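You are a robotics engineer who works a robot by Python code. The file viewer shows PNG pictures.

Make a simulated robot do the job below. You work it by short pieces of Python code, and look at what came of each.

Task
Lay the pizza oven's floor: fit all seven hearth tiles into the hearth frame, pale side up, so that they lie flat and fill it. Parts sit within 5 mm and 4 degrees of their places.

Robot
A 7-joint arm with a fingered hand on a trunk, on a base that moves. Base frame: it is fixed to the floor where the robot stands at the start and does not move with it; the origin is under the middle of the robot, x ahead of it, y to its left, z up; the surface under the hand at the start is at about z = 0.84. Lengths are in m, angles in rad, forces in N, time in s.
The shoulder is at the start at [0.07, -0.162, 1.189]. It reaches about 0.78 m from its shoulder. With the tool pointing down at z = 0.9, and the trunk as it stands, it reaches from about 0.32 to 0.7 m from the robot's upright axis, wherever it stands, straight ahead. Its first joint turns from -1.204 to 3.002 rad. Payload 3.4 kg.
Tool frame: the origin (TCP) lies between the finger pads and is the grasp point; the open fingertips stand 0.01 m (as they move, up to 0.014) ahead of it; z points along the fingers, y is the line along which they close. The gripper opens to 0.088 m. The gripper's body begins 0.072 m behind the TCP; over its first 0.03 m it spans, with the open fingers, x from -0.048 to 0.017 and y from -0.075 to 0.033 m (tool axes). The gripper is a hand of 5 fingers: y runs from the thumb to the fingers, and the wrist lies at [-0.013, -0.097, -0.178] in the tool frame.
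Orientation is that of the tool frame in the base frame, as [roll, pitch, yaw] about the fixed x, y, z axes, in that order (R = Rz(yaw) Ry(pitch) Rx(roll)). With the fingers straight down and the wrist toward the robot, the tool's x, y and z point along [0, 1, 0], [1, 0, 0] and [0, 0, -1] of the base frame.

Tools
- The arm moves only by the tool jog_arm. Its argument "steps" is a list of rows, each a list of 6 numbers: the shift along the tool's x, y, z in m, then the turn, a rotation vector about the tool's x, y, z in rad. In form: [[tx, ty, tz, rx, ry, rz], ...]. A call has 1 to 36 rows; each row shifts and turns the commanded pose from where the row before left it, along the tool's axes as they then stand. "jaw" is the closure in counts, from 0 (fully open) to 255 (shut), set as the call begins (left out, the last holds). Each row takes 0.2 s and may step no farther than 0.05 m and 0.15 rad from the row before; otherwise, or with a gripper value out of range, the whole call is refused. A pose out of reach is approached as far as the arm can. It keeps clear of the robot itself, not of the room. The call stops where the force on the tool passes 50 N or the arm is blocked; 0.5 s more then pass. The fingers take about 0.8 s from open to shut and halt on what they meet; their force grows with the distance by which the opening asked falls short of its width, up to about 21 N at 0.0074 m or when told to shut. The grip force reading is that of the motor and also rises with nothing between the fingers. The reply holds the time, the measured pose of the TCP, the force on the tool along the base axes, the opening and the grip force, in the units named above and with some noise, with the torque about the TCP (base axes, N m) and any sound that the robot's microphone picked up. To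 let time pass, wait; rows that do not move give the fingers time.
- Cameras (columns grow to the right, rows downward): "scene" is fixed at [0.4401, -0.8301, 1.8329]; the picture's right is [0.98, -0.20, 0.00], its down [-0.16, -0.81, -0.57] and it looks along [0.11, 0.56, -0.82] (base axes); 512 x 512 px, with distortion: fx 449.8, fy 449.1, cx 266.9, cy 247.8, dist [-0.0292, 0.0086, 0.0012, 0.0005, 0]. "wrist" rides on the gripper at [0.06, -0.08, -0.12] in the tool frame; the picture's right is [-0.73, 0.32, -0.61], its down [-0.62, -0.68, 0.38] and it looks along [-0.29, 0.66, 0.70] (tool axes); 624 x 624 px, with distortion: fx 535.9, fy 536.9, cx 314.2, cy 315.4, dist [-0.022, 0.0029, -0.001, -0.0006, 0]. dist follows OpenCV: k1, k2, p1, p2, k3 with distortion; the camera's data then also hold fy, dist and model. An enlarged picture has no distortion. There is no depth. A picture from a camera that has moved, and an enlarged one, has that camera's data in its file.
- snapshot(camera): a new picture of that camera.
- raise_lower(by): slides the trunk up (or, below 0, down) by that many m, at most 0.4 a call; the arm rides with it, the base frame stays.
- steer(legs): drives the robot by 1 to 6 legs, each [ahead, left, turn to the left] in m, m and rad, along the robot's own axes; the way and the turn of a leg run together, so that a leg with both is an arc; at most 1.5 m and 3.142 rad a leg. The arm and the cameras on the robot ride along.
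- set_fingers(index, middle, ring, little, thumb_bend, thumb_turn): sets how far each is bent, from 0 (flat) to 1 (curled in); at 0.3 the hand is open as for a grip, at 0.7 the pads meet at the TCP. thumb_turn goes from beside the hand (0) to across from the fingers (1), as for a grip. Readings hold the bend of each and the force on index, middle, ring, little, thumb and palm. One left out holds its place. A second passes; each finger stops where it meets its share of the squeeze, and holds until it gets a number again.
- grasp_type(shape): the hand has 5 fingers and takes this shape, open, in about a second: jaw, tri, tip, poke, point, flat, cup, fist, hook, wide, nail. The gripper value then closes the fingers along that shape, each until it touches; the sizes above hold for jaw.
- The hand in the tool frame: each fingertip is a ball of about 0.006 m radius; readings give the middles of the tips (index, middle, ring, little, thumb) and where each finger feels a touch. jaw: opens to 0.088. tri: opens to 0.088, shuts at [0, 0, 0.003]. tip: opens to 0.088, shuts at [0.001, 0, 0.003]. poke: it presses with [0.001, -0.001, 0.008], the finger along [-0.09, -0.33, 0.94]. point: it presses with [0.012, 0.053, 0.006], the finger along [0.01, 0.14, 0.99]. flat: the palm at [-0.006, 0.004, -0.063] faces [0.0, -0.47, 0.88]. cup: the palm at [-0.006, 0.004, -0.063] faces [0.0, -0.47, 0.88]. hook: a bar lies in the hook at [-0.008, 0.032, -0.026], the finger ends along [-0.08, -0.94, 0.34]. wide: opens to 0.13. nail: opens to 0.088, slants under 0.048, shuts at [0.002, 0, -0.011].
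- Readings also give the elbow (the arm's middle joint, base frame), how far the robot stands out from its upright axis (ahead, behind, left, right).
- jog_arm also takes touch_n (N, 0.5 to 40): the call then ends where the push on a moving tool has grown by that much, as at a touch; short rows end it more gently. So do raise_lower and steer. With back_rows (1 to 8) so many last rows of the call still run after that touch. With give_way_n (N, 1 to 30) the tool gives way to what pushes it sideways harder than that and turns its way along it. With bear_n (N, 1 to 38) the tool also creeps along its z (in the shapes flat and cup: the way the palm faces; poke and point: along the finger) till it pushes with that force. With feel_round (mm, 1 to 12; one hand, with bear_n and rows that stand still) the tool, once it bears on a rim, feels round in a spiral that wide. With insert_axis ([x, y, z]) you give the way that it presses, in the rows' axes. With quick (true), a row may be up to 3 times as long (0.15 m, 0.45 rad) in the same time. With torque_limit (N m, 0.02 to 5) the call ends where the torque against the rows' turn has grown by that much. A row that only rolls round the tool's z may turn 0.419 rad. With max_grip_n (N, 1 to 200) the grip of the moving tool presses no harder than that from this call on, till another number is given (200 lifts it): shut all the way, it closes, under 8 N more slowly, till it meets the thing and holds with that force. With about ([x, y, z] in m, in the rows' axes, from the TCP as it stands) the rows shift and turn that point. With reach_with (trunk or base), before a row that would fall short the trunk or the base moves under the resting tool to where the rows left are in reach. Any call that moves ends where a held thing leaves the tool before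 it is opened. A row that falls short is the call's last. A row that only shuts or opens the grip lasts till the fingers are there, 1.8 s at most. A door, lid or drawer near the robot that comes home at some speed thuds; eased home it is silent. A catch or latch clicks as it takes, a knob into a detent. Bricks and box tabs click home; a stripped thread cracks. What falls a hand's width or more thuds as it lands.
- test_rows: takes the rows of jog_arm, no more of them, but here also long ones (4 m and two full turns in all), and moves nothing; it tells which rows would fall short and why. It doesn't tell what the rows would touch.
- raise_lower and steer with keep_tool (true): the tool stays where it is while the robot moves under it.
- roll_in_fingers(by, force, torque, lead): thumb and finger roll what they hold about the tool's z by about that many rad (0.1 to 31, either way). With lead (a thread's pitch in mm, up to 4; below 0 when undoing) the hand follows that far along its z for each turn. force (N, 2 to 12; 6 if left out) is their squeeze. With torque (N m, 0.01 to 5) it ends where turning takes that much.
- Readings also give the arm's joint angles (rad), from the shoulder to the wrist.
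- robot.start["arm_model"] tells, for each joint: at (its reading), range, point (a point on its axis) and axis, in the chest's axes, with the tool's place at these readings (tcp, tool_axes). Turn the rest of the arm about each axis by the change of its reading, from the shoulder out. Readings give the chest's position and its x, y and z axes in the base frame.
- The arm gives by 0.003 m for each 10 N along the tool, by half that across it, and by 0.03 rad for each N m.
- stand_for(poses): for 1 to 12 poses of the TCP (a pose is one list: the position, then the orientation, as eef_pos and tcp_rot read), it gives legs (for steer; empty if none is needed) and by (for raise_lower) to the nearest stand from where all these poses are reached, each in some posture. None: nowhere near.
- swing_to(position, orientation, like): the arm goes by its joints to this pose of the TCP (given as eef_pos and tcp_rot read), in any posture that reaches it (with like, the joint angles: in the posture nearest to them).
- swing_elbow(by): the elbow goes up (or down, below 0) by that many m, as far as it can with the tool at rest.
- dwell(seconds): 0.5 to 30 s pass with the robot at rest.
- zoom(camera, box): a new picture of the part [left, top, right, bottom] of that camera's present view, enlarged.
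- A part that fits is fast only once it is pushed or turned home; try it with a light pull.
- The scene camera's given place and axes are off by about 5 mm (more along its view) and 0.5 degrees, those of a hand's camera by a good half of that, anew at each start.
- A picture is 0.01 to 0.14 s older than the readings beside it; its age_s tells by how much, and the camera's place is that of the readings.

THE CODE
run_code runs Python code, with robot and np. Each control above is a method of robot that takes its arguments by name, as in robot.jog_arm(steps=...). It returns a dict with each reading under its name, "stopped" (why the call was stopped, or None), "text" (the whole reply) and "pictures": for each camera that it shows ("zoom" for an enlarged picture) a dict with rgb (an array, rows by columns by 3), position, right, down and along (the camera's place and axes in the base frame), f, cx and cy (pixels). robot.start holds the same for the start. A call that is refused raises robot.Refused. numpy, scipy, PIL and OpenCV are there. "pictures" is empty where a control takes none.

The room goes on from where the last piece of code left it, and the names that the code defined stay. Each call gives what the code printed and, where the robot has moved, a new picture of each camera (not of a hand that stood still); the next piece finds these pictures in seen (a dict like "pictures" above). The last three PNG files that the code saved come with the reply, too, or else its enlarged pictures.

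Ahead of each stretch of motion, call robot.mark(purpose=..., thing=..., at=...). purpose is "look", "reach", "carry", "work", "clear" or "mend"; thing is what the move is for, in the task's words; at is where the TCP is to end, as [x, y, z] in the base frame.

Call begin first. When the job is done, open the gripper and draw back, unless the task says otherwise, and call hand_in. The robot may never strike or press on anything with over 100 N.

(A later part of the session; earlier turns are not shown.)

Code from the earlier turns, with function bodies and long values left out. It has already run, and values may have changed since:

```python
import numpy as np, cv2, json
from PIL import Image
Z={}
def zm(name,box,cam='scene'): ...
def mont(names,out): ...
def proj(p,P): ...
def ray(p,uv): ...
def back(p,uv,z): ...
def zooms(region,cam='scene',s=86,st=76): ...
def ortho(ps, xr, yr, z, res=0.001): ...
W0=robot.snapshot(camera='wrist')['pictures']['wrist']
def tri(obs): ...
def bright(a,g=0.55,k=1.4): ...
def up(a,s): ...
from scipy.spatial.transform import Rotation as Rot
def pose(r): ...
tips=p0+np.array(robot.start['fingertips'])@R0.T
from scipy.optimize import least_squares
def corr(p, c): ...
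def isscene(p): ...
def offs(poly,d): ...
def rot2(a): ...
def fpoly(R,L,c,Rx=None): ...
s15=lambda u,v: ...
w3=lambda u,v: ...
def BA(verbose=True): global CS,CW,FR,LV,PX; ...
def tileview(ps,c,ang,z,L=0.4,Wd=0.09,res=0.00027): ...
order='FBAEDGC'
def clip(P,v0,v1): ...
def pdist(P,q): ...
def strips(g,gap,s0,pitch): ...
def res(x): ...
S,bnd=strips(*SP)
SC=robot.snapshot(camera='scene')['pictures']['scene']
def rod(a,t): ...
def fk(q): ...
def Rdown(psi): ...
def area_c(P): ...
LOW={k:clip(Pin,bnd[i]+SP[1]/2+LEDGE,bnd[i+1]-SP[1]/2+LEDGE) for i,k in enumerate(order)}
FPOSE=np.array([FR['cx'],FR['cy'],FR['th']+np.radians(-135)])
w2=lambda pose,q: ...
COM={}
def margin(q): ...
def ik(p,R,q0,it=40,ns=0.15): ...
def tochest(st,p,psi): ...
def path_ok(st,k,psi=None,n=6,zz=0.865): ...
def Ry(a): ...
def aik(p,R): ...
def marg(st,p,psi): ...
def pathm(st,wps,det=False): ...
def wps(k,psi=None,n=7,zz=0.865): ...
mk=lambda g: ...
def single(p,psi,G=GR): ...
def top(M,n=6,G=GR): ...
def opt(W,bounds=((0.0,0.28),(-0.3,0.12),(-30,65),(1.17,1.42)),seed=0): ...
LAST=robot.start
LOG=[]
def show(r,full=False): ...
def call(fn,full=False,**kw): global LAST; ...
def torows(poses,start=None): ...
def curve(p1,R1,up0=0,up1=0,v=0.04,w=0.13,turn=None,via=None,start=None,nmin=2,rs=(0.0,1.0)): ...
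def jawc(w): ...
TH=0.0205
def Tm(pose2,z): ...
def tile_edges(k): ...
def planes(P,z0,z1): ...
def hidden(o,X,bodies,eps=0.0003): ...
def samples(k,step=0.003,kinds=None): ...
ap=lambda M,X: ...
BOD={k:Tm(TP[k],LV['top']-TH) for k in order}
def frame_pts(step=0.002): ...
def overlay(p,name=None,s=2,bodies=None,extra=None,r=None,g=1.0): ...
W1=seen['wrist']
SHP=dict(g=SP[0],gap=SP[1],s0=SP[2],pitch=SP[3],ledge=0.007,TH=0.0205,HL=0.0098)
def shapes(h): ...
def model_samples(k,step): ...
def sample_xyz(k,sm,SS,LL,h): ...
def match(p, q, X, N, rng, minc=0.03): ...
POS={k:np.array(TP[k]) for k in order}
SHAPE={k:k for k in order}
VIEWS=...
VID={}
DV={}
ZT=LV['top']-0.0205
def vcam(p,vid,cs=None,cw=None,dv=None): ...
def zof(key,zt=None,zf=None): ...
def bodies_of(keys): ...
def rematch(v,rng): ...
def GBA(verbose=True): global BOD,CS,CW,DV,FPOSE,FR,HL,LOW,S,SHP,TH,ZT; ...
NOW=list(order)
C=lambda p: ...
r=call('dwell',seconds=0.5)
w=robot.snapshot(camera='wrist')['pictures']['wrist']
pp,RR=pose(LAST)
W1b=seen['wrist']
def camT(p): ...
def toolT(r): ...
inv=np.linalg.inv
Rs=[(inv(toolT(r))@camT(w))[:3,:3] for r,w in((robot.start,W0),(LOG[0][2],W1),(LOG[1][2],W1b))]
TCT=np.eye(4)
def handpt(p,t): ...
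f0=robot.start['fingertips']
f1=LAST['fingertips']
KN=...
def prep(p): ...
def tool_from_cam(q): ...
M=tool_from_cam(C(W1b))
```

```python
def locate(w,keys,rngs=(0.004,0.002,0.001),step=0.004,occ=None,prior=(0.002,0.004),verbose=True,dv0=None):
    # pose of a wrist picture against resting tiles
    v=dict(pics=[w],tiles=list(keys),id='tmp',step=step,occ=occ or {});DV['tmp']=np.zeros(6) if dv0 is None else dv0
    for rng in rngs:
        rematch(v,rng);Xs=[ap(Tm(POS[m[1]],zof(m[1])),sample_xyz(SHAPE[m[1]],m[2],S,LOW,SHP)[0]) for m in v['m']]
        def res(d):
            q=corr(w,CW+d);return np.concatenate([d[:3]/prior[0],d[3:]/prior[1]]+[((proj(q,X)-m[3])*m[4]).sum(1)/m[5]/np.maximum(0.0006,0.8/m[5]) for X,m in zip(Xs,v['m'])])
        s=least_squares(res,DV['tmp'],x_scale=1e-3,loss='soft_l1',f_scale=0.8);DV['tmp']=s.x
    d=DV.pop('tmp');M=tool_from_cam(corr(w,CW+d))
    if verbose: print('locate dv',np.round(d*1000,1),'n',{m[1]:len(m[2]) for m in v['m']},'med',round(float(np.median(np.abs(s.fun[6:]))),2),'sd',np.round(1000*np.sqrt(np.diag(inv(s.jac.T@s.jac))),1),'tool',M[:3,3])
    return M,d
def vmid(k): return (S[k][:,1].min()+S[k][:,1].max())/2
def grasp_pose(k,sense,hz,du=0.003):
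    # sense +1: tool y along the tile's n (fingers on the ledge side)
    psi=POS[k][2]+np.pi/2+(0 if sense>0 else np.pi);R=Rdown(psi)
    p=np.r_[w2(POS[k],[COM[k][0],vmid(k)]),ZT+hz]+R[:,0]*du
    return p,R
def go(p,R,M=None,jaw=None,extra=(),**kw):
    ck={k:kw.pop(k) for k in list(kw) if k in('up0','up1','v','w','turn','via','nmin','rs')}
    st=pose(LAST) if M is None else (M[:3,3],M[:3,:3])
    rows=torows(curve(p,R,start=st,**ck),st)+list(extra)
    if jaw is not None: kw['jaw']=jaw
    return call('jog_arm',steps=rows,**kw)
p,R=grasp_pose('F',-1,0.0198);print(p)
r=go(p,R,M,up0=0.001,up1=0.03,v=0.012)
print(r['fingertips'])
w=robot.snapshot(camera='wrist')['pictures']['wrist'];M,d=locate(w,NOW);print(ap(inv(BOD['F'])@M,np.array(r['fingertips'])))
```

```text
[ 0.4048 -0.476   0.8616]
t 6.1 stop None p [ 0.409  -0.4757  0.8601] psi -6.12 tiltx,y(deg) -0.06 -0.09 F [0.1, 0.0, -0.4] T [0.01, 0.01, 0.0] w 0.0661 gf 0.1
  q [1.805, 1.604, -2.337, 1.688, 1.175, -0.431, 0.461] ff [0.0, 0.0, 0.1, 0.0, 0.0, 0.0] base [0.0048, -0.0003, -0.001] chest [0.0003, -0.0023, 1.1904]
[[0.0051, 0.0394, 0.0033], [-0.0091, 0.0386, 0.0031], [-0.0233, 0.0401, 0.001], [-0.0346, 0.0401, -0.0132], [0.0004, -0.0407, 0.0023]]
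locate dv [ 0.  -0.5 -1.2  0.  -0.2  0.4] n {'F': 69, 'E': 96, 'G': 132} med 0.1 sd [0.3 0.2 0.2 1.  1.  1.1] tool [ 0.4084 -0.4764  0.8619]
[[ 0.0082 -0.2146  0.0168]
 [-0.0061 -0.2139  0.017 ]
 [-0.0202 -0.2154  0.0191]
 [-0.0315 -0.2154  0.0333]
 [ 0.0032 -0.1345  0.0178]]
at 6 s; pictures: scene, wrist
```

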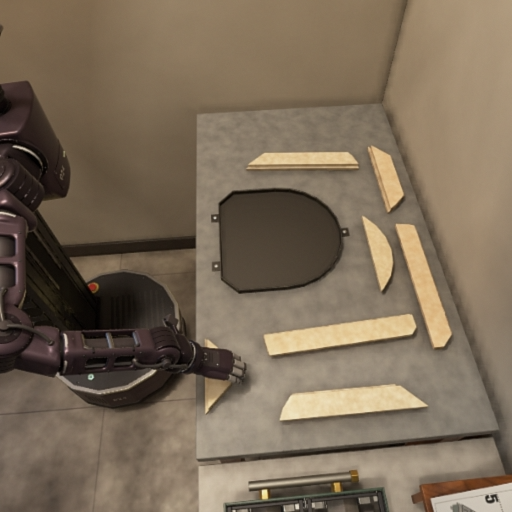

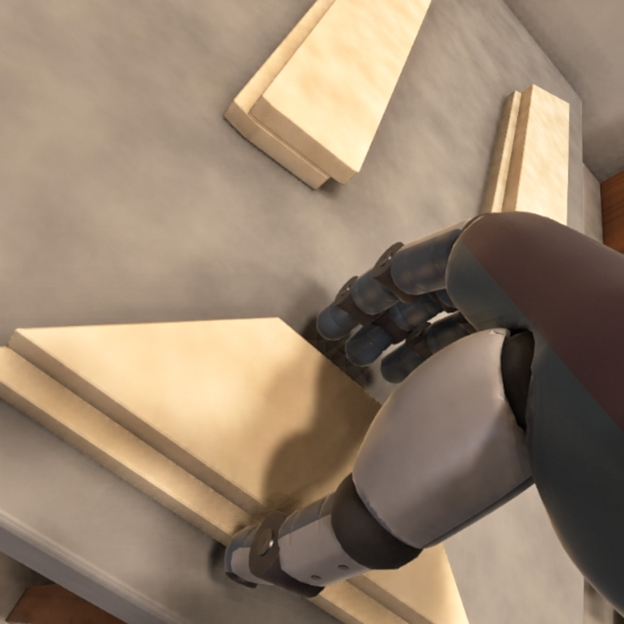

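```python
r=call('jog_arm',full=True,steps=[[0,-0.0025,0,0,0,0],[0]*6,[0]*6,[0]*6],jaw=jawc(0.040))
w=robot.snapshot(camera='wrist')['pictures']['wrist'];M,d=locate(w,NOW);print(ap(inv(BOD['F'])@M,np.array(r['fingertips'])))
```

```text
t 7.4 stop None p [ 0.4056 -0.4754  0.8617] psi -6.12 tiltx,y(deg) -0.06 -0.09 F [0.2, -0.4, -0.9] T [0.03, -0.02, 0.03] w 0.0424 gf 13.7
  q [1.806, 1.616, -2.332, 1.696, 1.171, -0.436, 0.456] ff [9.9, 5.8, 2.5, 0.0, 17.6, 0.0] base [0.0048, -0.0003, -0.001] chest [0.0004, -0.0024, 1.1905]
time_s: 7.4
eef_pos: [0.4056, -0.4754, 0.8617]
tcp_rot: [-3.14, 0.001, 1.464]
wrist_force: [0.2, -0.4, -0.9]
mean force: [-0.11, 0.03, -0.22]
ft_torque: [0.03, -0.02, 0.03]
grip_width: 0.0424
grip_force: 13.7
shape: jaw
bend: [0.49, 0.49, 0.49, 0.55, 0.52, 1.0]
finger forces: [9.9, 5.8, 2.5, 0.0, 17.6, 0.0]
fingertips: [[0.0048, 0.0293, 0.0039], [-0.0097, 0.0285, 0.0025], [-0.0234, 0.0288, 0.0], [-0.0363, 0.0244, -0.01], [0.0012, -0.0288, 0.0032]]
touch: [[0.0045, 0.0264, 0.0032], [-0.0098, 0.0262, 0.003], [-0.0223, 0.0246, 0.0003], -, [-0.0006, -0.026, 0.003]]
joint angles: [1.806, 1.616, -2.332, 1.696, 1.171, -0.436, 0.456]
elbow: [0.0804, -0.4718, 1.1721]
joints allow a turn about the tool's z of: [0.0, 0.0]
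trunk travel left (down, up): [-0.676, 0.264]
robot x, y, heading: [0.0048, -0.0003, -0.001]
stands out: [0.462, 0.261, 0.261, 0.542]
chest position: [0.0004, -0.0024, 1.1905]
chest axes: [[1.0, 0.0, -0.0001], [0.0, 1.0, 0.0027], [0.0001, -0.0027, 1.0]]
locate dv [ 1.   2.8 -1.6  2.1 -3.5 -0.4] n {'F': 63, 'E': 104, 'G': 149} med 0.2 sd [0.3 0.2 0.3 1.1 1.1 1.3] tool [ 0.4039 -0.4764  0.8628]
[[ 0.0075 -0.2     0.0171]
 [-0.007  -0.1993  0.0184]
 [-0.0207 -0.1997  0.0209]
 [-0.0336 -0.1954  0.0309]
 [ 0.0035 -0.142   0.0177]]
at 7 s; pictures: scene, wrist
```

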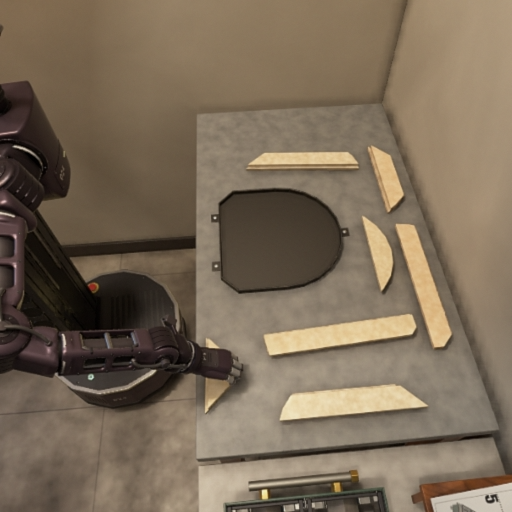

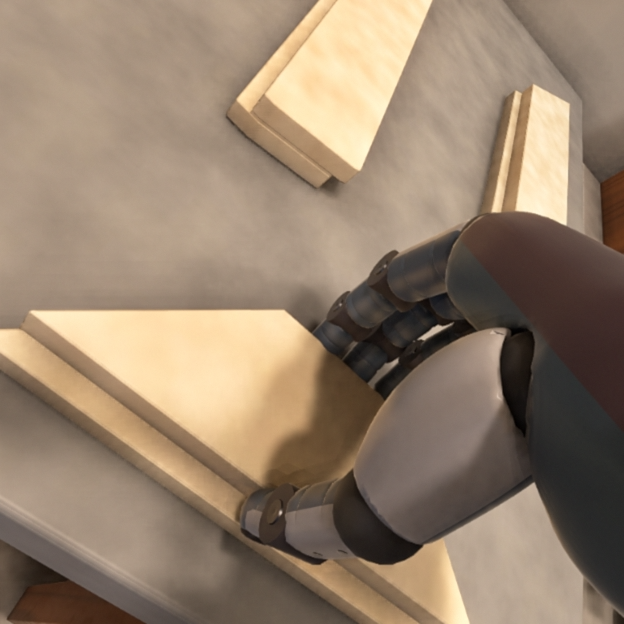

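```python
def dM(d):
    M=np.eye(4);M[:3,:3]=Rot.from_rotvec(d[3:]).as_matrix();M[:3,3]=d[:3];return M
def about(k,d):
    c=np.r_[COM[k][0],vmid(k),TH];A=np.eye(4);A[:3,3]=c;return A@dM(d)@inv(A)
def fit_tile(k,M0,cams,occ=None,rngs=(0.005,0.003,0.0015,0.001),prior=(0.004,0.05),verbose=True,step=0.003):
    # cams: list of (picture, corrected camera); M0 tile pose in the cameras' world
    d=np.zeros(6);pr=np.r_[np.broadcast_to(prior[0],3),np.broadcast_to(prior[1],3)];sm=model_samples(k,step);X0,N0=sample_xyz(k,sm,S,LOW,SHP)
    for rng in rngs:
        M=M0@about(k,d);ms=[];X=ap(M,X0);N=N0@M[:3,:3].T
        for p,q in cams:
            vis=~hidden(q['position'],X,dict(occ or {},**{k:M}));ok,uv,n,sc=match(p,q,X[vis],N[vis],rng)
            if ok.sum(): ms.append((q,X0[vis][ok],uv[ok],n[ok],sc[ok]))
        def res(d):
            M=M0@about(k,d);return np.concatenate([d/pr]+[((proj(q,ap(M,Xl))-uv)*n).sum(1)/sc/np.maximum(0.0005,0.8/sc) for q,Xl,uv,n,sc in ms])
        s=least_squares(res,d,x_scale=1e-3,loss='soft_l1',f_scale=0.7);d=s.x
    if verbose: print('fit',k,'n',[len(m[1]) for m in ms],'med',round(float(np.median(np.abs(s.fun[6:]))),2),'d',np.round(d[:3]*1000,1),np.round(np.degrees(d[3:]),2),'sd',np.round(1000*np.sqrt(np.diag(inv(s.jac.T@s.jac))),1))
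    return M0@about(k,d)
def inhand(k,w,H0,**kw):
    q=corr(w,CW);Mt=tool_from_cam(q);H=inv(Mt)@fit_tile(k,Mt@H0,[(w,q)],**kw)
    c=ap(H,np.r_[COM[k][0],vmid(k),TH]);print(' top centre in tool',np.round(c*1000,1),'u axis',H[:3,0],'normal',H[:3,2]);return H
def show_held(w,k,H,name='a1.png',others=(),dv=None):
    q=corr(w,CW+(0 if dv is None else dv));Mt=tool_from_cam(q);DV['show']=np.zeros(6) if dv is None else dv;VID[id(w)]='show'
    overlay(w,name,bodies=dict(bodies_of(others),**{k:Mt@H}));VID.pop(id(w));DV.pop('show')
H=inhand('F',w,inv(M)@BOD['F'])
robot.mark(purpose='carry',thing='first hearth tile',at=[0.515,0.0,0.867])
r=call('jog_arm',full=True,steps=[[0,0,-z,0,0,0] for z in (0.003,0.006,0.01,0.012,0.009)]+[[0]*6]*2)
NOW=[k for k in NOW if k!='F']
w=robot.snapshot(camera='wrist')['pictures']['wrist'];H=inhand('F',w,H);M,d=locate(w,NOW);show_held(w,'F',H,others=NOW,dv=d)
```

```text
fit F n [104] med 0.03 d [-0.3  0.7  0.1] [-0.65  0.56 -1.49] sd [ 0.2  0.2  0.4  7.7 10.5  4.8]
 top centre in tool [-2.8  0.2  0.2] u axis [0.9994 0.0332 0.011 ] normal [ 0.0114 -0.011  -0.9999]
t 9.0 stop None p [ 0.4051 -0.4749  0.9008] psi -6.12 tiltx,y(deg) 0.06 0.03 F [-0.1, 0.4, -2.9] T [-0.01, -0.02, -0.03] w 0.0445 gf 13.1
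  q [1.85, 1.688, -2.213, 1.761, 1.236, -0.599, 0.358] ff [6.4, 3.7, 1.8, 0.0, 12.1, 0.0] base [0.0048, -0.0003, -0.001] chest [0.0002, -0.0035, 1.1929]
time_s: 9.0
eef_pos: [0.4051, -0.4749, 0.9008]
tcp_rot: [3.141, -0.001, 1.464]
wrist_force: [-0.1, 0.4, -2.9]
mean force: [0.07, 0.29, -2.51]
ft_torque: [-0.01, -0.02, -0.03]
grip_width: 0.0445
grip_force: 13.1
shape: jaw
bend: [0.49, 0.49, 0.49, 0.55, 0.5, 1.0]
finger forces: [6.4, 3.7, 1.8, 0.0, 12.1, 0.0]
fingertips: [[0.0048, 0.0293, 0.0039], [-0.009, 0.0299, 0.0022], [-0.0234, 0.0288, 0.0], [-0.0363, 0.0244, -0.01], [-0.0007, -0.0316, 0.0028]]
touch: [[0.0045, 0.0247, 0.0026], [-0.0088, 0.0245, 0.0028], [-0.0236, 0.0254, 0.0002], -, [0.0001, -0.026, 0.0027]]
joint angles: [1.85, 1.688, -2.213, 1.761, 1.236, -0.599, 0.358]
elbow: [0.0591, -0.4702, 1.1764]
joints allow a turn about the tool's z of: [1.571, 0.0]
trunk travel left (down, up): [-0.676, 0.264]
robot x, y, heading: [0.0048, -0.0003, -0.001]
stands out: [0.462, 0.261, 0.261, 0.543]
chest position: [0.0002, -0.0035, 1.1929]
chest axes: [[1.0, 0.0, -0.0002], [0.0, 1.0, 0.003], [0.0002, -0.003, 1.0]]
fit F n [100] med 0.04 d [-0.1  0.8 -0.4] [-0.27 -0.43  0.74] sd [ 0.2  0.2  0.4  7.9 10.3  4.5]
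 top centre in tool [-2.8 -0.6  0.6] u axis [0.9998 0.0203 0.0037] normal [ 0.0041 -0.0159 -0.9999]
locate dv [-0.2 -0.9 -1.   0.  -0.9  1.8] n {'E': 175, 'G': 131} med 0.09 sd [0.3 0.5 0.3 1.3 1.1 1.3] tool [ 0.4053 -0.4758  0.9026]
at 9 s; pictures: scene, wrist, a1.png
```

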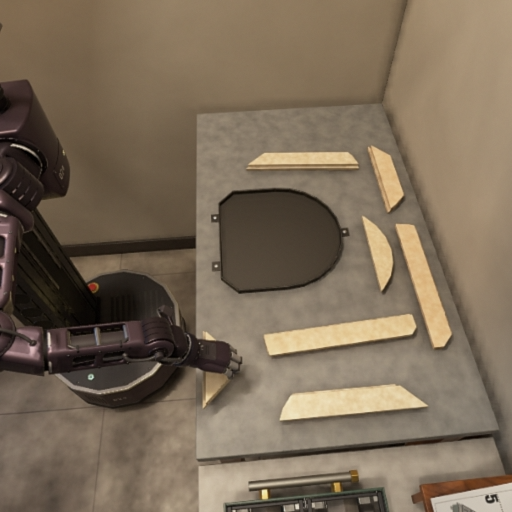

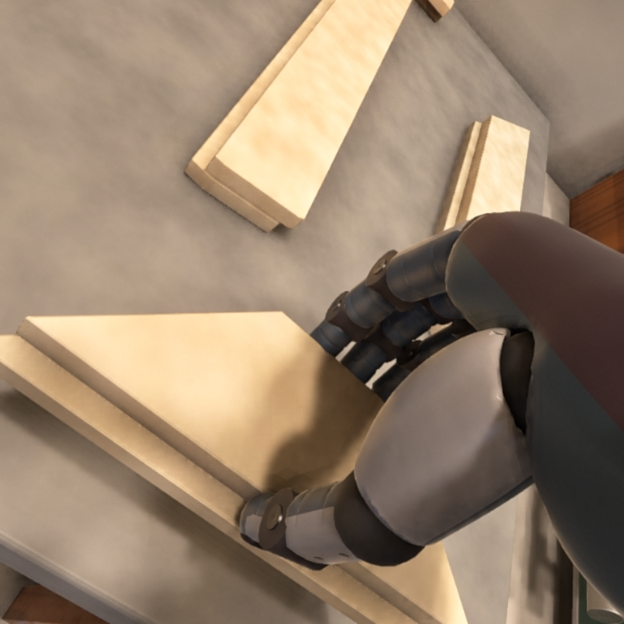

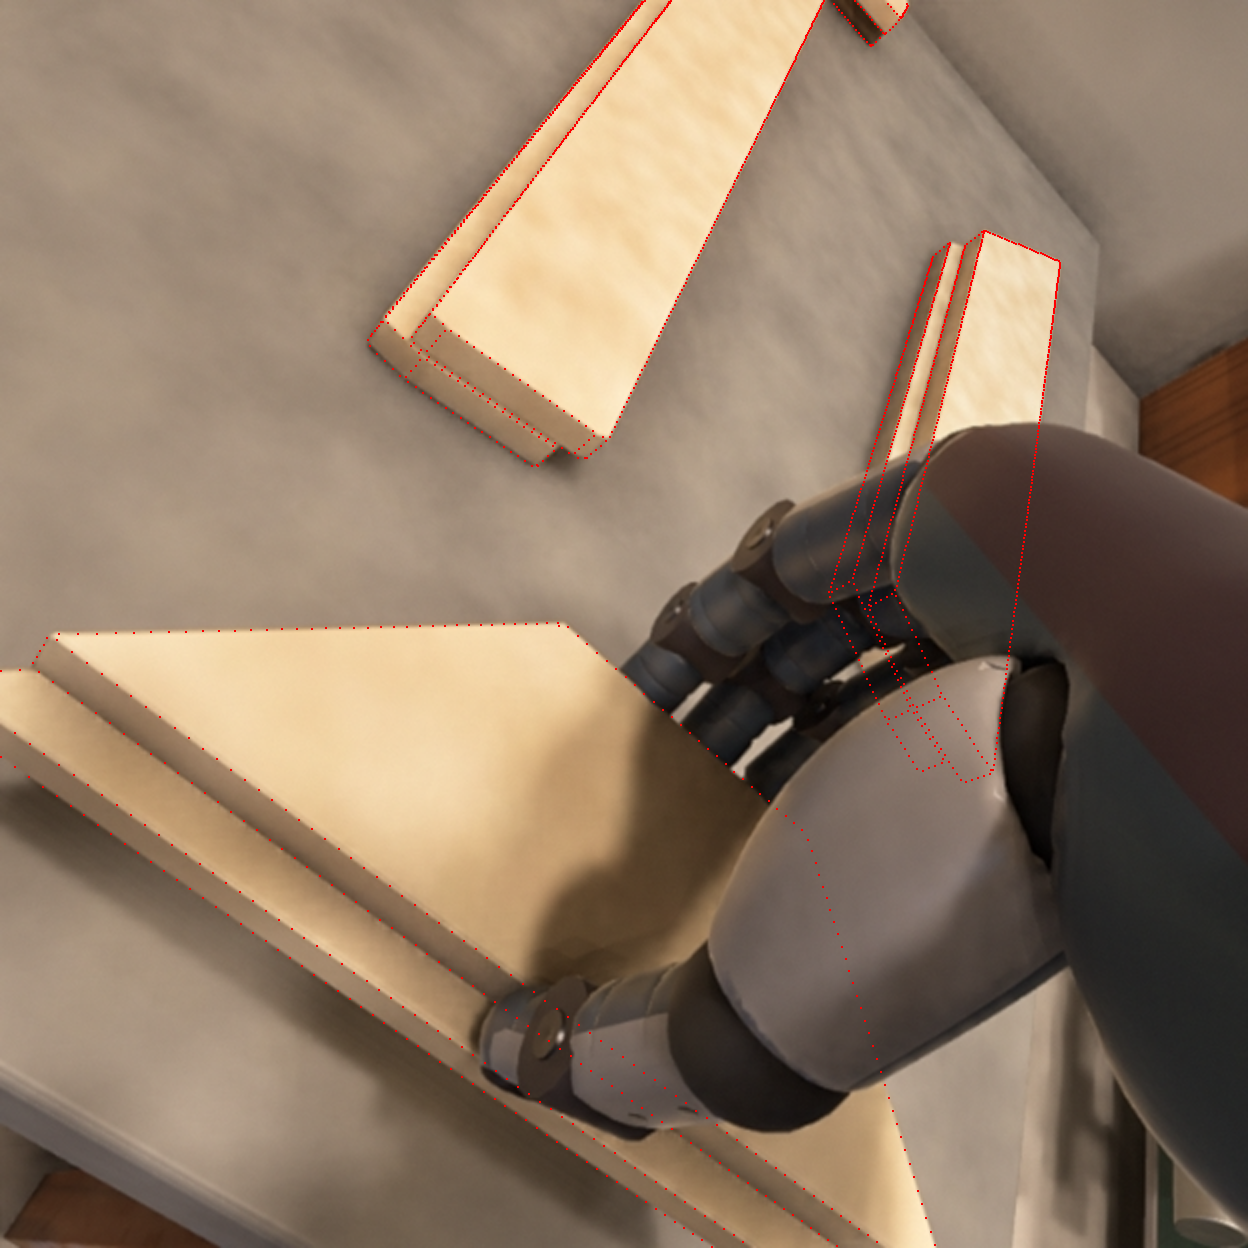

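```python
def cmd_pose():
    # commanded position from test_rows' fingertips (1 mm steps), orientation from the reading
    t=robot.test_rows(steps=[[0]*6])['text'];T_=np.array(json.loads(t[t.index('[['):t.index(']]')+2]))
    p,R=pose(LAST);return (T_-np.array(LAST['fingertips'])@R.T).mean(0),R
def place_pose(k,H,dz,dv=0,du=0,tilt=0,level=True):
    T_=Tm(FPOSE,FR['zf']+dz);A=np.eye(4);A[:2,3]=[du,dv]
    B=np.eye(4);B[1,3]=LOW[k][:,1].max();Mt=T_@A@B@dM([0,0,0,-tilt,0,0])@inv(B)@inv(H)
    return Mt[:3,3],Mt[:3,:3]
print(cmd_pose()[0],LAST['eef_pos'])
p,R=place_pose('F',H,0.028,0.003);print(p,R)
st=cmd_pose();rows=torows(curve(p,R,0.03,0.03,v=0.035,w=0.13,turn=np.radians(135),start=st),st);print(len(rows),robot.test_rows(steps=rows)['text'])
p2,R2=place_pose('F',H,0.0,0.0);print(robot.test_rows(steps=rows+torows([(p2,R2)],(p,R)))['text'])
```

```text
[ 0.4049 -0.4744  0.901 ] [0.4051, -0.4749, 0.9008]
[ 0.5099 -0.0034  0.8954] [[-0.7671 -0.6415  0.0071]
 [-0.6415  0.767  -0.0148]
 [ 0.0041 -0.0159 -0.9999]]
21 every row is in reach
fingertips at the last pose, as now bent (base frame): [[0.489, 0.015, 0.892], [0.5, 0.024, 0.892], [0.511, 0.033, 0.895], [0.524, 0.038, 0.905], [0.531, -0.027, 0.893]]
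every row is in reach
fingertips at the last pose, as now bent (base frame): [[0.487, 0.018, 0.864], [0.498, 0.027, 0.864], [0.509, 0.036, 0.867], [0.522, 0.04, 0.877], [0.529, -0.025, 0.865]]
at 9 s; pictures: scene, wrist
```

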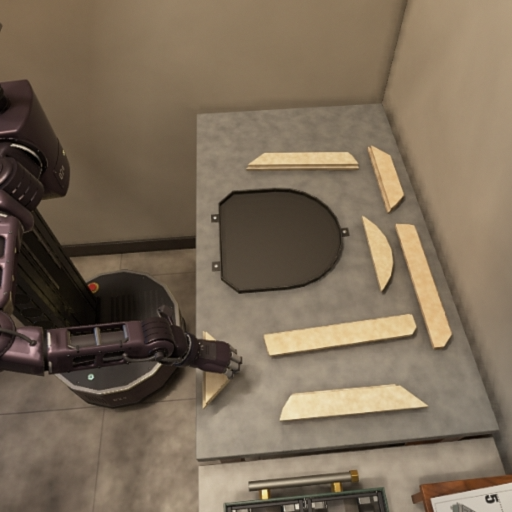

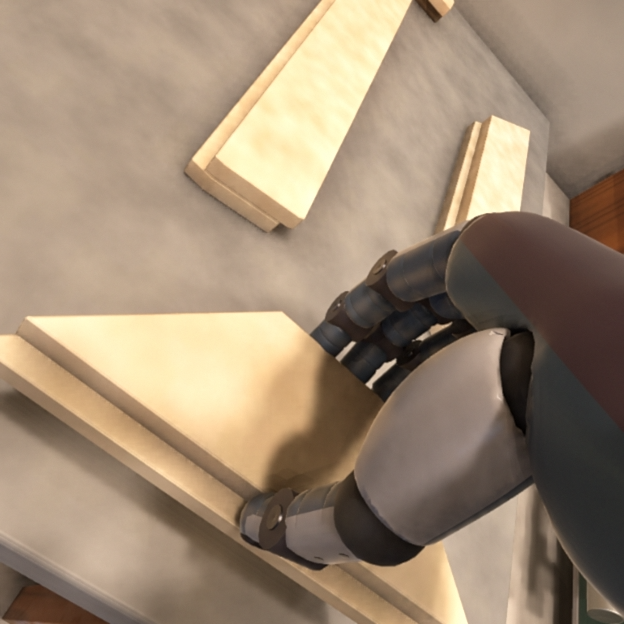

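```python
robot.mark(purpose='carry',thing='first hearth tile',at=[float(x) for x in p2])
r=call('jog_arm',steps=rows+[[0]*6]);print(r['fingertips'],r.get('touch'),r['elbow'],p)
w=robot.snapshot(camera='wrist')['pictures']['wrist'];H=inhand('F',w,H);show_held(w,'F',H,others=NOW)
```

```text
t 14.5 stop None p [ 0.5114 -0.0027  0.8954] psi 129.57 tiltx,y(deg) -0.00 -0.84 F [-0.1, -0.5, -2.6] T [-0.01, 0.01, 0.01] w 0.0443 gf 12.3
  q [1.463, 0.243, -1.843, 0.962, 2.311, -1.309, -1.728] ff [6.4, 3.7, 1.9, 0.0, 12.0, 0.0] base [0.0048, -0.0003, -0.001] chest [0.0025, -0.0015, 1.1918]
[[0.0048, 0.0293, 0.0039], [-0.009, 0.0299, 0.0022], [-0.0234, 0.0288, 0.0], [-0.0363, 0.0244, -0.01], [-0.0007, -0.0316, 0.0028]] [[0.0051, 0.0251, 0.0033], [-0.0091, 0.0248, 0.0029], [-0.0225, 0.025, 0.0001], None, [0.0, -0.0255, 0.0033]] [0.3731, -0.2093, 1.1557] [ 0.5099 -0.0034  0.8954]
fit F n [87] med 0.06 d [-0.   0.1  0. ] [-0.13 -0.25 -0.12] sd [ 0.2  0.3  0.5  8.1 10.5  4.7]
 top centre in tool [-2.8 -0.7  0.6] u axis [ 0.9998  0.0223 -0.0006] normal [-0.0002 -0.0183 -0.9998]
at 15 s; pictures: scene, wrist, a1.png
```

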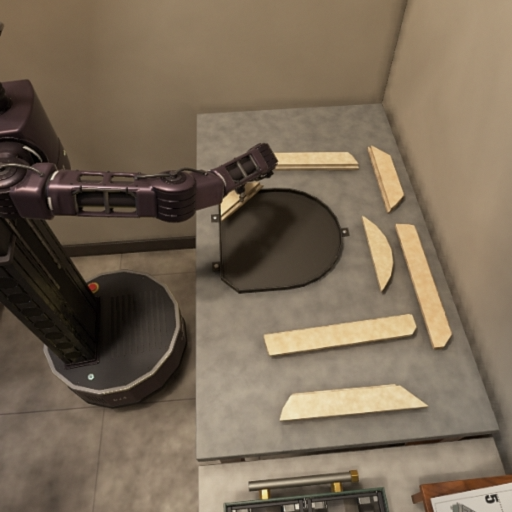

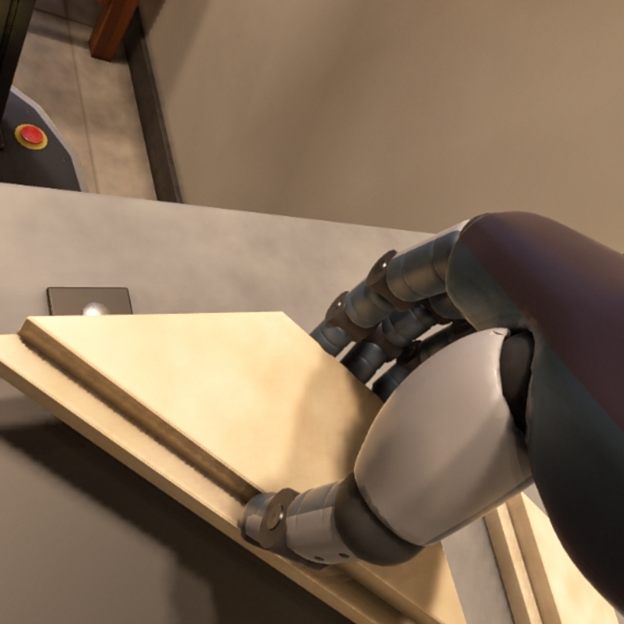

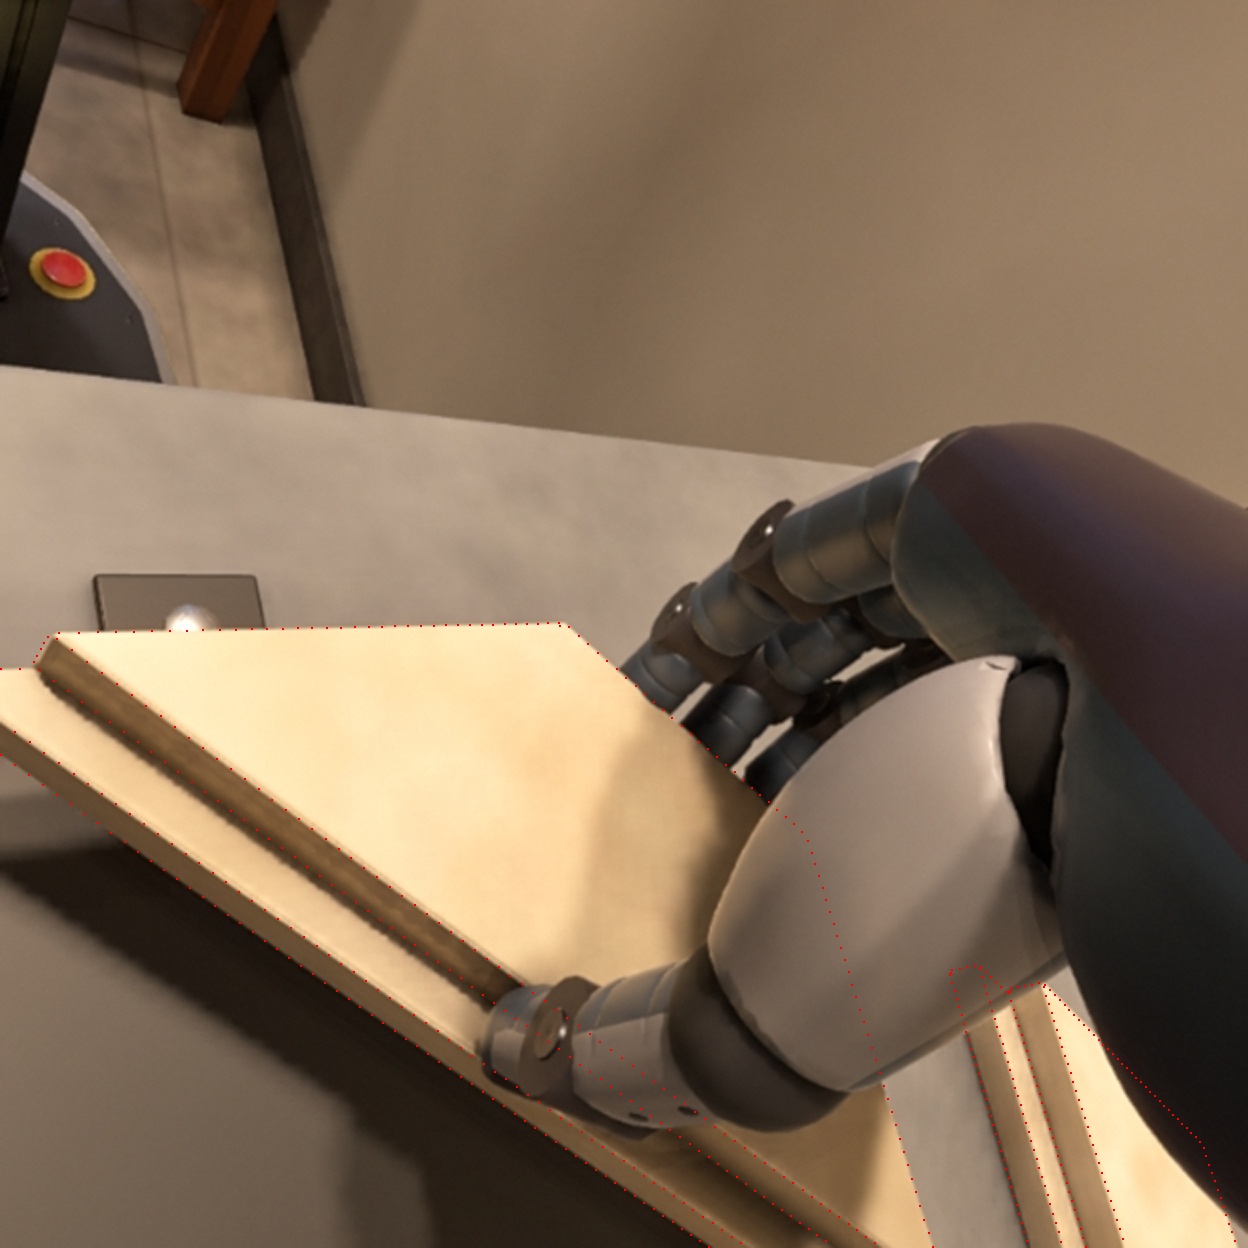

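```python
def scene_on(k,M,size=86,pad=6):
    X=ap(M,np.c_[np.vstack([S[k],LOW[k]]),np.full(len(S[k])+len(LOW[k]),TH/2)]);u=proj(C(SC),X);lo=u.min(0)-pad;hi=u.max(0)+pad
    n=np.maximum(1,np.ceil((hi-lo-10)/(size-10))).astype(int);out=[]
    for i in range(n[0]):
        for j in range(n[1]):
            a=[(lo[t]+hi[t]-size)/2 if n[t]==1 else lo[t]+(hi[t]-lo[t]-size)*(i,j)[t]/(n[t]-1) for t in(0,1)];a=np.clip(np.round(a),0,512-size).astype(int)
            out.append(robot.zoom(camera='scene',box=[int(a[0]),int(a[1]),int(a[0])+size,int(a[1])+size])['pictures']['zoom'])
    return out
def rel(k,M,lab=''):
    Rm=inv(Tm(FPOSE,FR['zf']))@M;c=np.r_[COM[k][0],vmid(k),0];d=ap(Rm,c)-c;rv=np.degrees(Rot.from_matrix(Rm[:3,:3]).as_rotvec())
    print(lab,k,'off du,dv,dz mm',np.round(d*1000,1),'rot about u,v,z deg',np.round(rv,2));return Rm
Mr=toolT(LAST);Mc=camT(w)@inv(TCT);rel('F',Mr@H,'reading');rel('F',Mc@H,'camera')
Ml,d=locate(w,['A']);rel('F',Ml@H,'located')
ps=scene_on('F',Mr@H);Ms=fit_tile('F',Mr@H,[(p_,C(p_)) for p_ in ps],prior=((0.004,0.004,0.001),(0.006,0.006,0.02)));rel('F',Ms,'scene')
overlay(ps[0],'a1.png',bodies=dict(bodies_of(NOW),F=Ms),g=0.7)
```

```text
reading F off du,dv,dz mm [-1.6  3.4 28.1] rot about u,v,z deg [-0.21 -0.01 -0.46]
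camera F off du,dv,dz mm [-1.4  2.7 28.6] rot about u,v,z deg [-0.27 -0.26 -0.34]
locate dv [ 0.6  0.8 -0.5 -1.   0.1  0.7] n {'A': 33} med 0.13 sd [1.2 1.3 1.9 3.8 3.6 3.6] tool [ 0.512  -0.0023  0.8963]
located F off du,dv,dz mm [-2.3  3.5 29. ] rot about u,v,z deg [-0.25 -0.27 -0.41]
fit F n [81] med 0.09 d [-2.2 -0.6  0.9] [-0.08  2.03 -1.28] sd [1.2 1.1 1.9 6.2 8.8 5.7]
scene F off du,dv,dz mm [-4.5  2.9 28.9] rot about u,v,z deg [-0.28  2.02 -1.74]
at 15 s; pictures: a1.png
```

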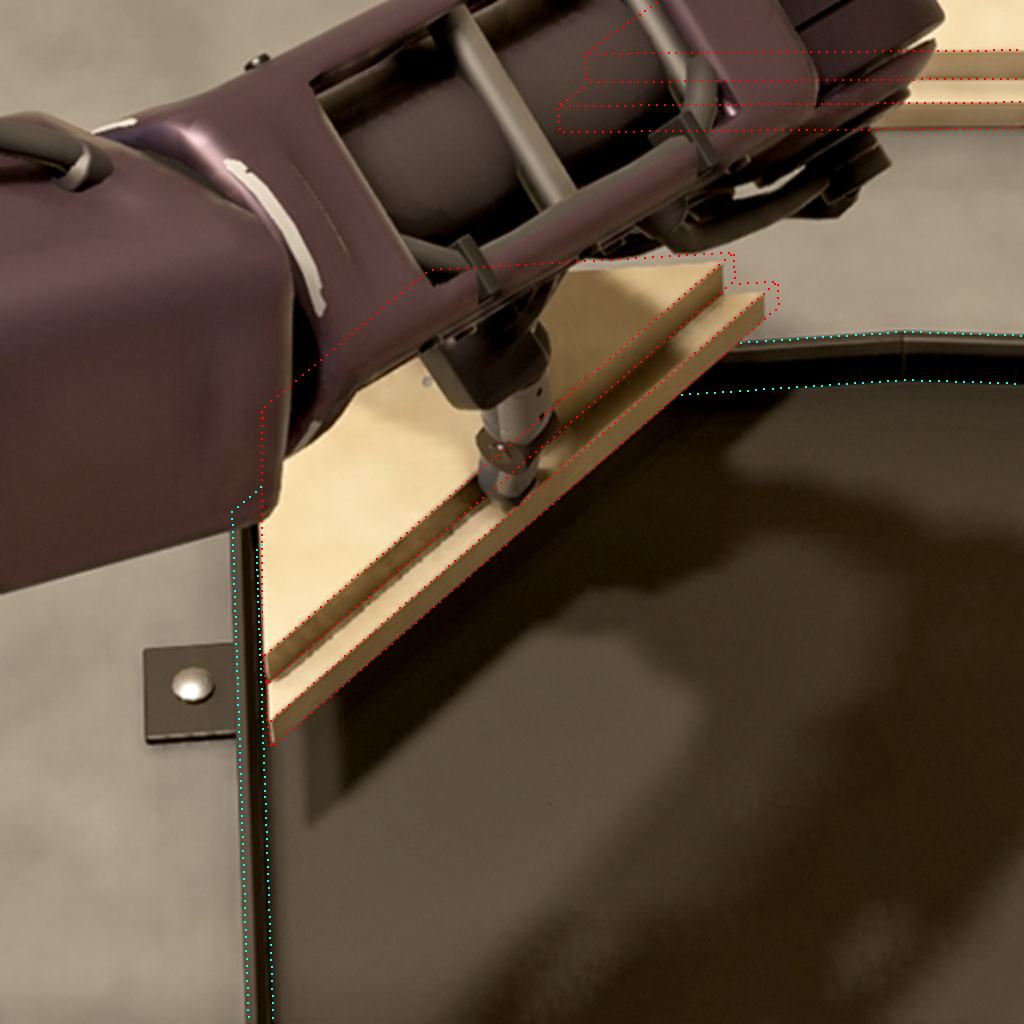

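```python
def prep(p):
    if 'L3' not in p:
        a=p['rgb'].astype(np.float32);p['L']=p['L3']=cv2.GaussianBlur((0.6*(0.45*a[...,0]+0.4*a[...,1]+0.15*a[...,2])+1.0*(a[...,0]-a[...,2]))/190,(0,0),0.7)
        b=cv2.GaussianBlur(a,(0,0),1.0);p['Tc']=((b[...,0]-b[...,2])/(b[...,0]+1)>0.24)&(b[...,0]>95)&(b[...,1]>72)&(b[...,1]>(b[...,0]+b[...,2])/2-3)
        c=cv2.GaussianBlur(a,(0,0),2.0);arm=(c[...,1]<(c[...,0]+c[...,2])/2-2.5)&(c[...,0]<120)|(c[...,2]>c[...,0]-2)
        arm=cv2.morphologyEx(arm.astype(np.uint8),cv2.MORPH_OPEN,np.ones((3,3),np.uint8))
        p['arm']=cv2.dilate(arm,np.ones((13,13),np.uint8))>0;p['Tc']&=~p['arm']
    return p
for pr in ((0.006,0.006,0.02),(0.003,0.003,0.005)):
    Ms=fit_tile('F',Mr@H,[(p_,C(p_)) for p_ in ps],prior=((0.004,0.004,0.001),pr),rngs=(0.002,0.0015,0.001));rel('F',Ms,'scene')
overlay(ps[0],'a1.png',bodies=dict(bodies_of(NOW),F=Ms),g=0.7)
Image.fromarray(np.hstack([(ps[0]['arm']*120+ps[0]['Tc']*255).astype(np.uint8),cv2.resize((prep(w)['arm']*120+w['Tc']*255).astype(np.uint8),(512,512))])).save('a2.png')
```

```text
fit F n [85] med 0.06 d [-0.8 -1.2 -0.2] [-0.01 -0.4   0.18] sd [0.6 0.6 1.  5.7 5.3 3.6]
scene F off du,dv,dz mm [-2.2  2.3 27.9] rot about u,v,z deg [-0.22 -0.42 -0.28]
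fit F n [86] med 0.07 d [-1.  -1.3 -0.5] [ 0.   -0.19  0.03] sd [0.7 0.7 1.2 3.  4.2 2.8]
scene F off du,dv,dz mm [-2.6  2.1 27.6] rot about u,v,z deg [-0.21 -0.2  -0.43]
at 15 s; pictures: a1.png, a2.png
```

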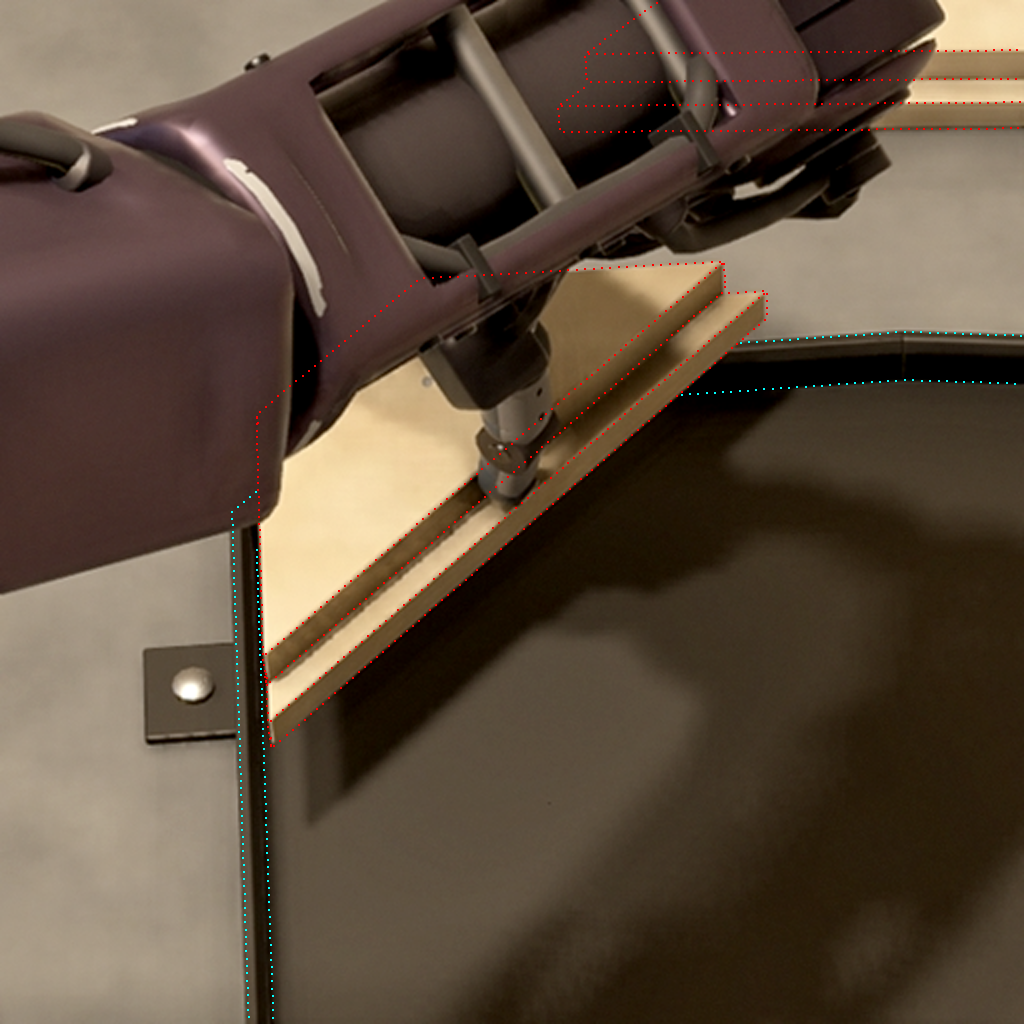

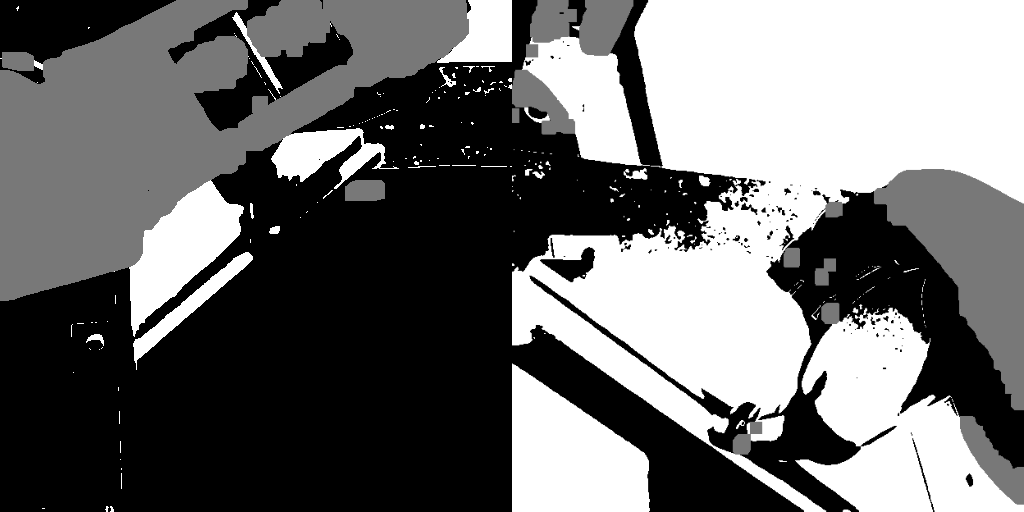

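```python
UV=np.eye(3);UV[:2,:2]=rot2(FPOSE[2])   # columns: u,v,z of the frame's strips in the base frame
def frows(seq,R=None):
    # seq: rows of (du,dv,dz mm, ru,rv,rz deg) in the frame's strip axes
    R=pose(LAST)[1] if R is None else R;rows=[];UV[:2,:2]=rot2(FPOSE[2])
    for s in seq:
        s=np.r_[s,np.zeros(6-len(s))];t=R.T@UV@(s[:3]/1000);rv=R.T@UV@np.radians(s[3:]);rows.append([float(x) for x in np.r_[t,rv]]);R=R@Rot.from_rotvec(rv).as_matrix()
    return rows
r=call('jog_arm',full=True,steps=frows([(0.7,0,-4,0.1,0.1,0.2),(0.7,0,-5,0.1,0.1,0.2),(0,0,-5),(0,-0.3,-4),(0,-0.6,-3),(0,-0.6,-2),(0,-0.5,-1.5),(0,-0.4,-1),(0,-0.3,-1),(0,0,-1),(0,0,-1),(0,0,-1)]),touch_n=3)
w=robot.snapshot(camera='wrist')['pictures']['wrist']
HANDM=np.zeros((624,624),np.uint8);cv2.fillPoly(HANDM,[np.array([(305,320),(340,275),(390,235),(470,205),(540,205),(624,235),(624,624),(570,590),(525,498),(425,553),(405,575),(360,577),(315,605),(218,585),(220,530),(240,490),(300,475),(345,460),(365,410),(335,372),(308,345)])],1)
_prep=prep
def prep(p):
    new='L3' not in p;_prep(p)
    if new and 'dist' in p and p['rgb'].shape[0]==624: p['Tc']&=HANDM==0
    return p
H=inhand('F',w,H);Mr=toolT(LAST);Mc=camT(w)@inv(TCT);rel('F',Mr@H,'reading');rel('F',Mc@H,'camera')
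ps=scene_on('F',Mr@H);Ms=fit_tile('F',Mr@H,[(p_,C(p_)) for p_ in ps],prior=((0.004,0.004,0.001),(0.005,0.005,0.01)),rngs=(0.002,0.0015,0.001));rel('F',Ms,'scene')
overlay(ps[0],'a1.png',bodies=dict(bodies_of(NOW),F=Ms),g=0.7)
```

```text
t 17.2 stop None p [ 0.5094 -0.0038  0.8662] psi 129.97 tiltx,y(deg) -0.11 -0.89 F [0.2, -0.3, -2.6] T [0.03, 0.05, 0.01] w 0.0443 gf 12.8
  q [1.4, 0.225, -1.838, 0.918, 2.279, -1.29, -1.773] ff [6.6, 3.7, 1.9, 0.1, 12.0, 0.1] base [0.0048, -0.0003, -0.001] chest [0.0025, -0.0015, 1.1918]
time_s: 17.2
eef_pos: [0.5094, -0.0038, 0.8662]
tcp_rot: [-3.126, 0.002, -2.444]
wrist_force: [0.2, -0.3, -2.6]
ft_torque: [0.03, 0.05, 0.01]
grip_width: 0.0443
grip_force: 12.8
shape: jaw
bend: [0.49, 0.49, 0.49, 0.55, 0.5, 1.0]
finger forces: [6.6, 3.7, 1.9, 0.1, 12.0, 0.1]
fingertips: [[0.0048, 0.0293, 0.0039], [-0.009, 0.0299, 0.0022], [-0.0234, 0.0288, 0.0], [-0.0363, 0.0244, -0.01], [-0.0007, -0.0316, 0.0028]]
touch: [[0.0053, 0.0256, 0.0026], [-0.0097, 0.0251, 0.0035], [-0.0227, 0.0254, 0.0003], -, [0.0008, -0.0258, 0.0025]]
joint angles: [1.4, 0.225, -1.838, 0.918, 2.279, -1.29, -1.773]
elbow: [0.3732, -0.205, 1.1334]
joints allow a turn about the tool's z of: [1.047, -0.175]
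trunk travel left (down, up): [-0.68, 0.26]
robot x, y, heading: [0.0048, -0.0003, -0.001]
stands out: [0.635, 0.261, 0.261, 0.278]
chest position: [0.0025, -0.0015, 1.1918]
chest axes: [[1.0, 0.0, -0.0015], [0.0, 1.0, 0.0011], [0.0015, -0.0011, 1.0]]
fit F n [66] med 0.03 d [-0.1 -0.   0.1] [-0.19  0.45  0.14] sd [ 0.8  0.3  0.5  9.3 13.3  5.8]
 top centre in tool [-2.9 -0.7  0.5] u axis [0.9998 0.0199 0.0074] normal [ 0.0078 -0.0214 -0.9997]
reading F off du,dv,dz mm [ 0.3  3.  -1. ] rot about u,v,z deg [-0.34  0.55  0.09]
camera F off du,dv,dz mm [1.  2.1 0.2] rot about u,v,z deg [-0.47  0.5   0.15]
fit F n [99] med 0.11 d [ 0.1 -1.4 -0.4] [-0.   -0.66  0.39] sd [0.7 0.7 1.2 4.8 6.8 4.2]
scene F off du,dv,dz mm [ 0.6  1.5 -1.5] rot about u,v,z deg [-0.34 -0.1   0.48]
at 17 s; pictures: scene, wrist, a1.png
```

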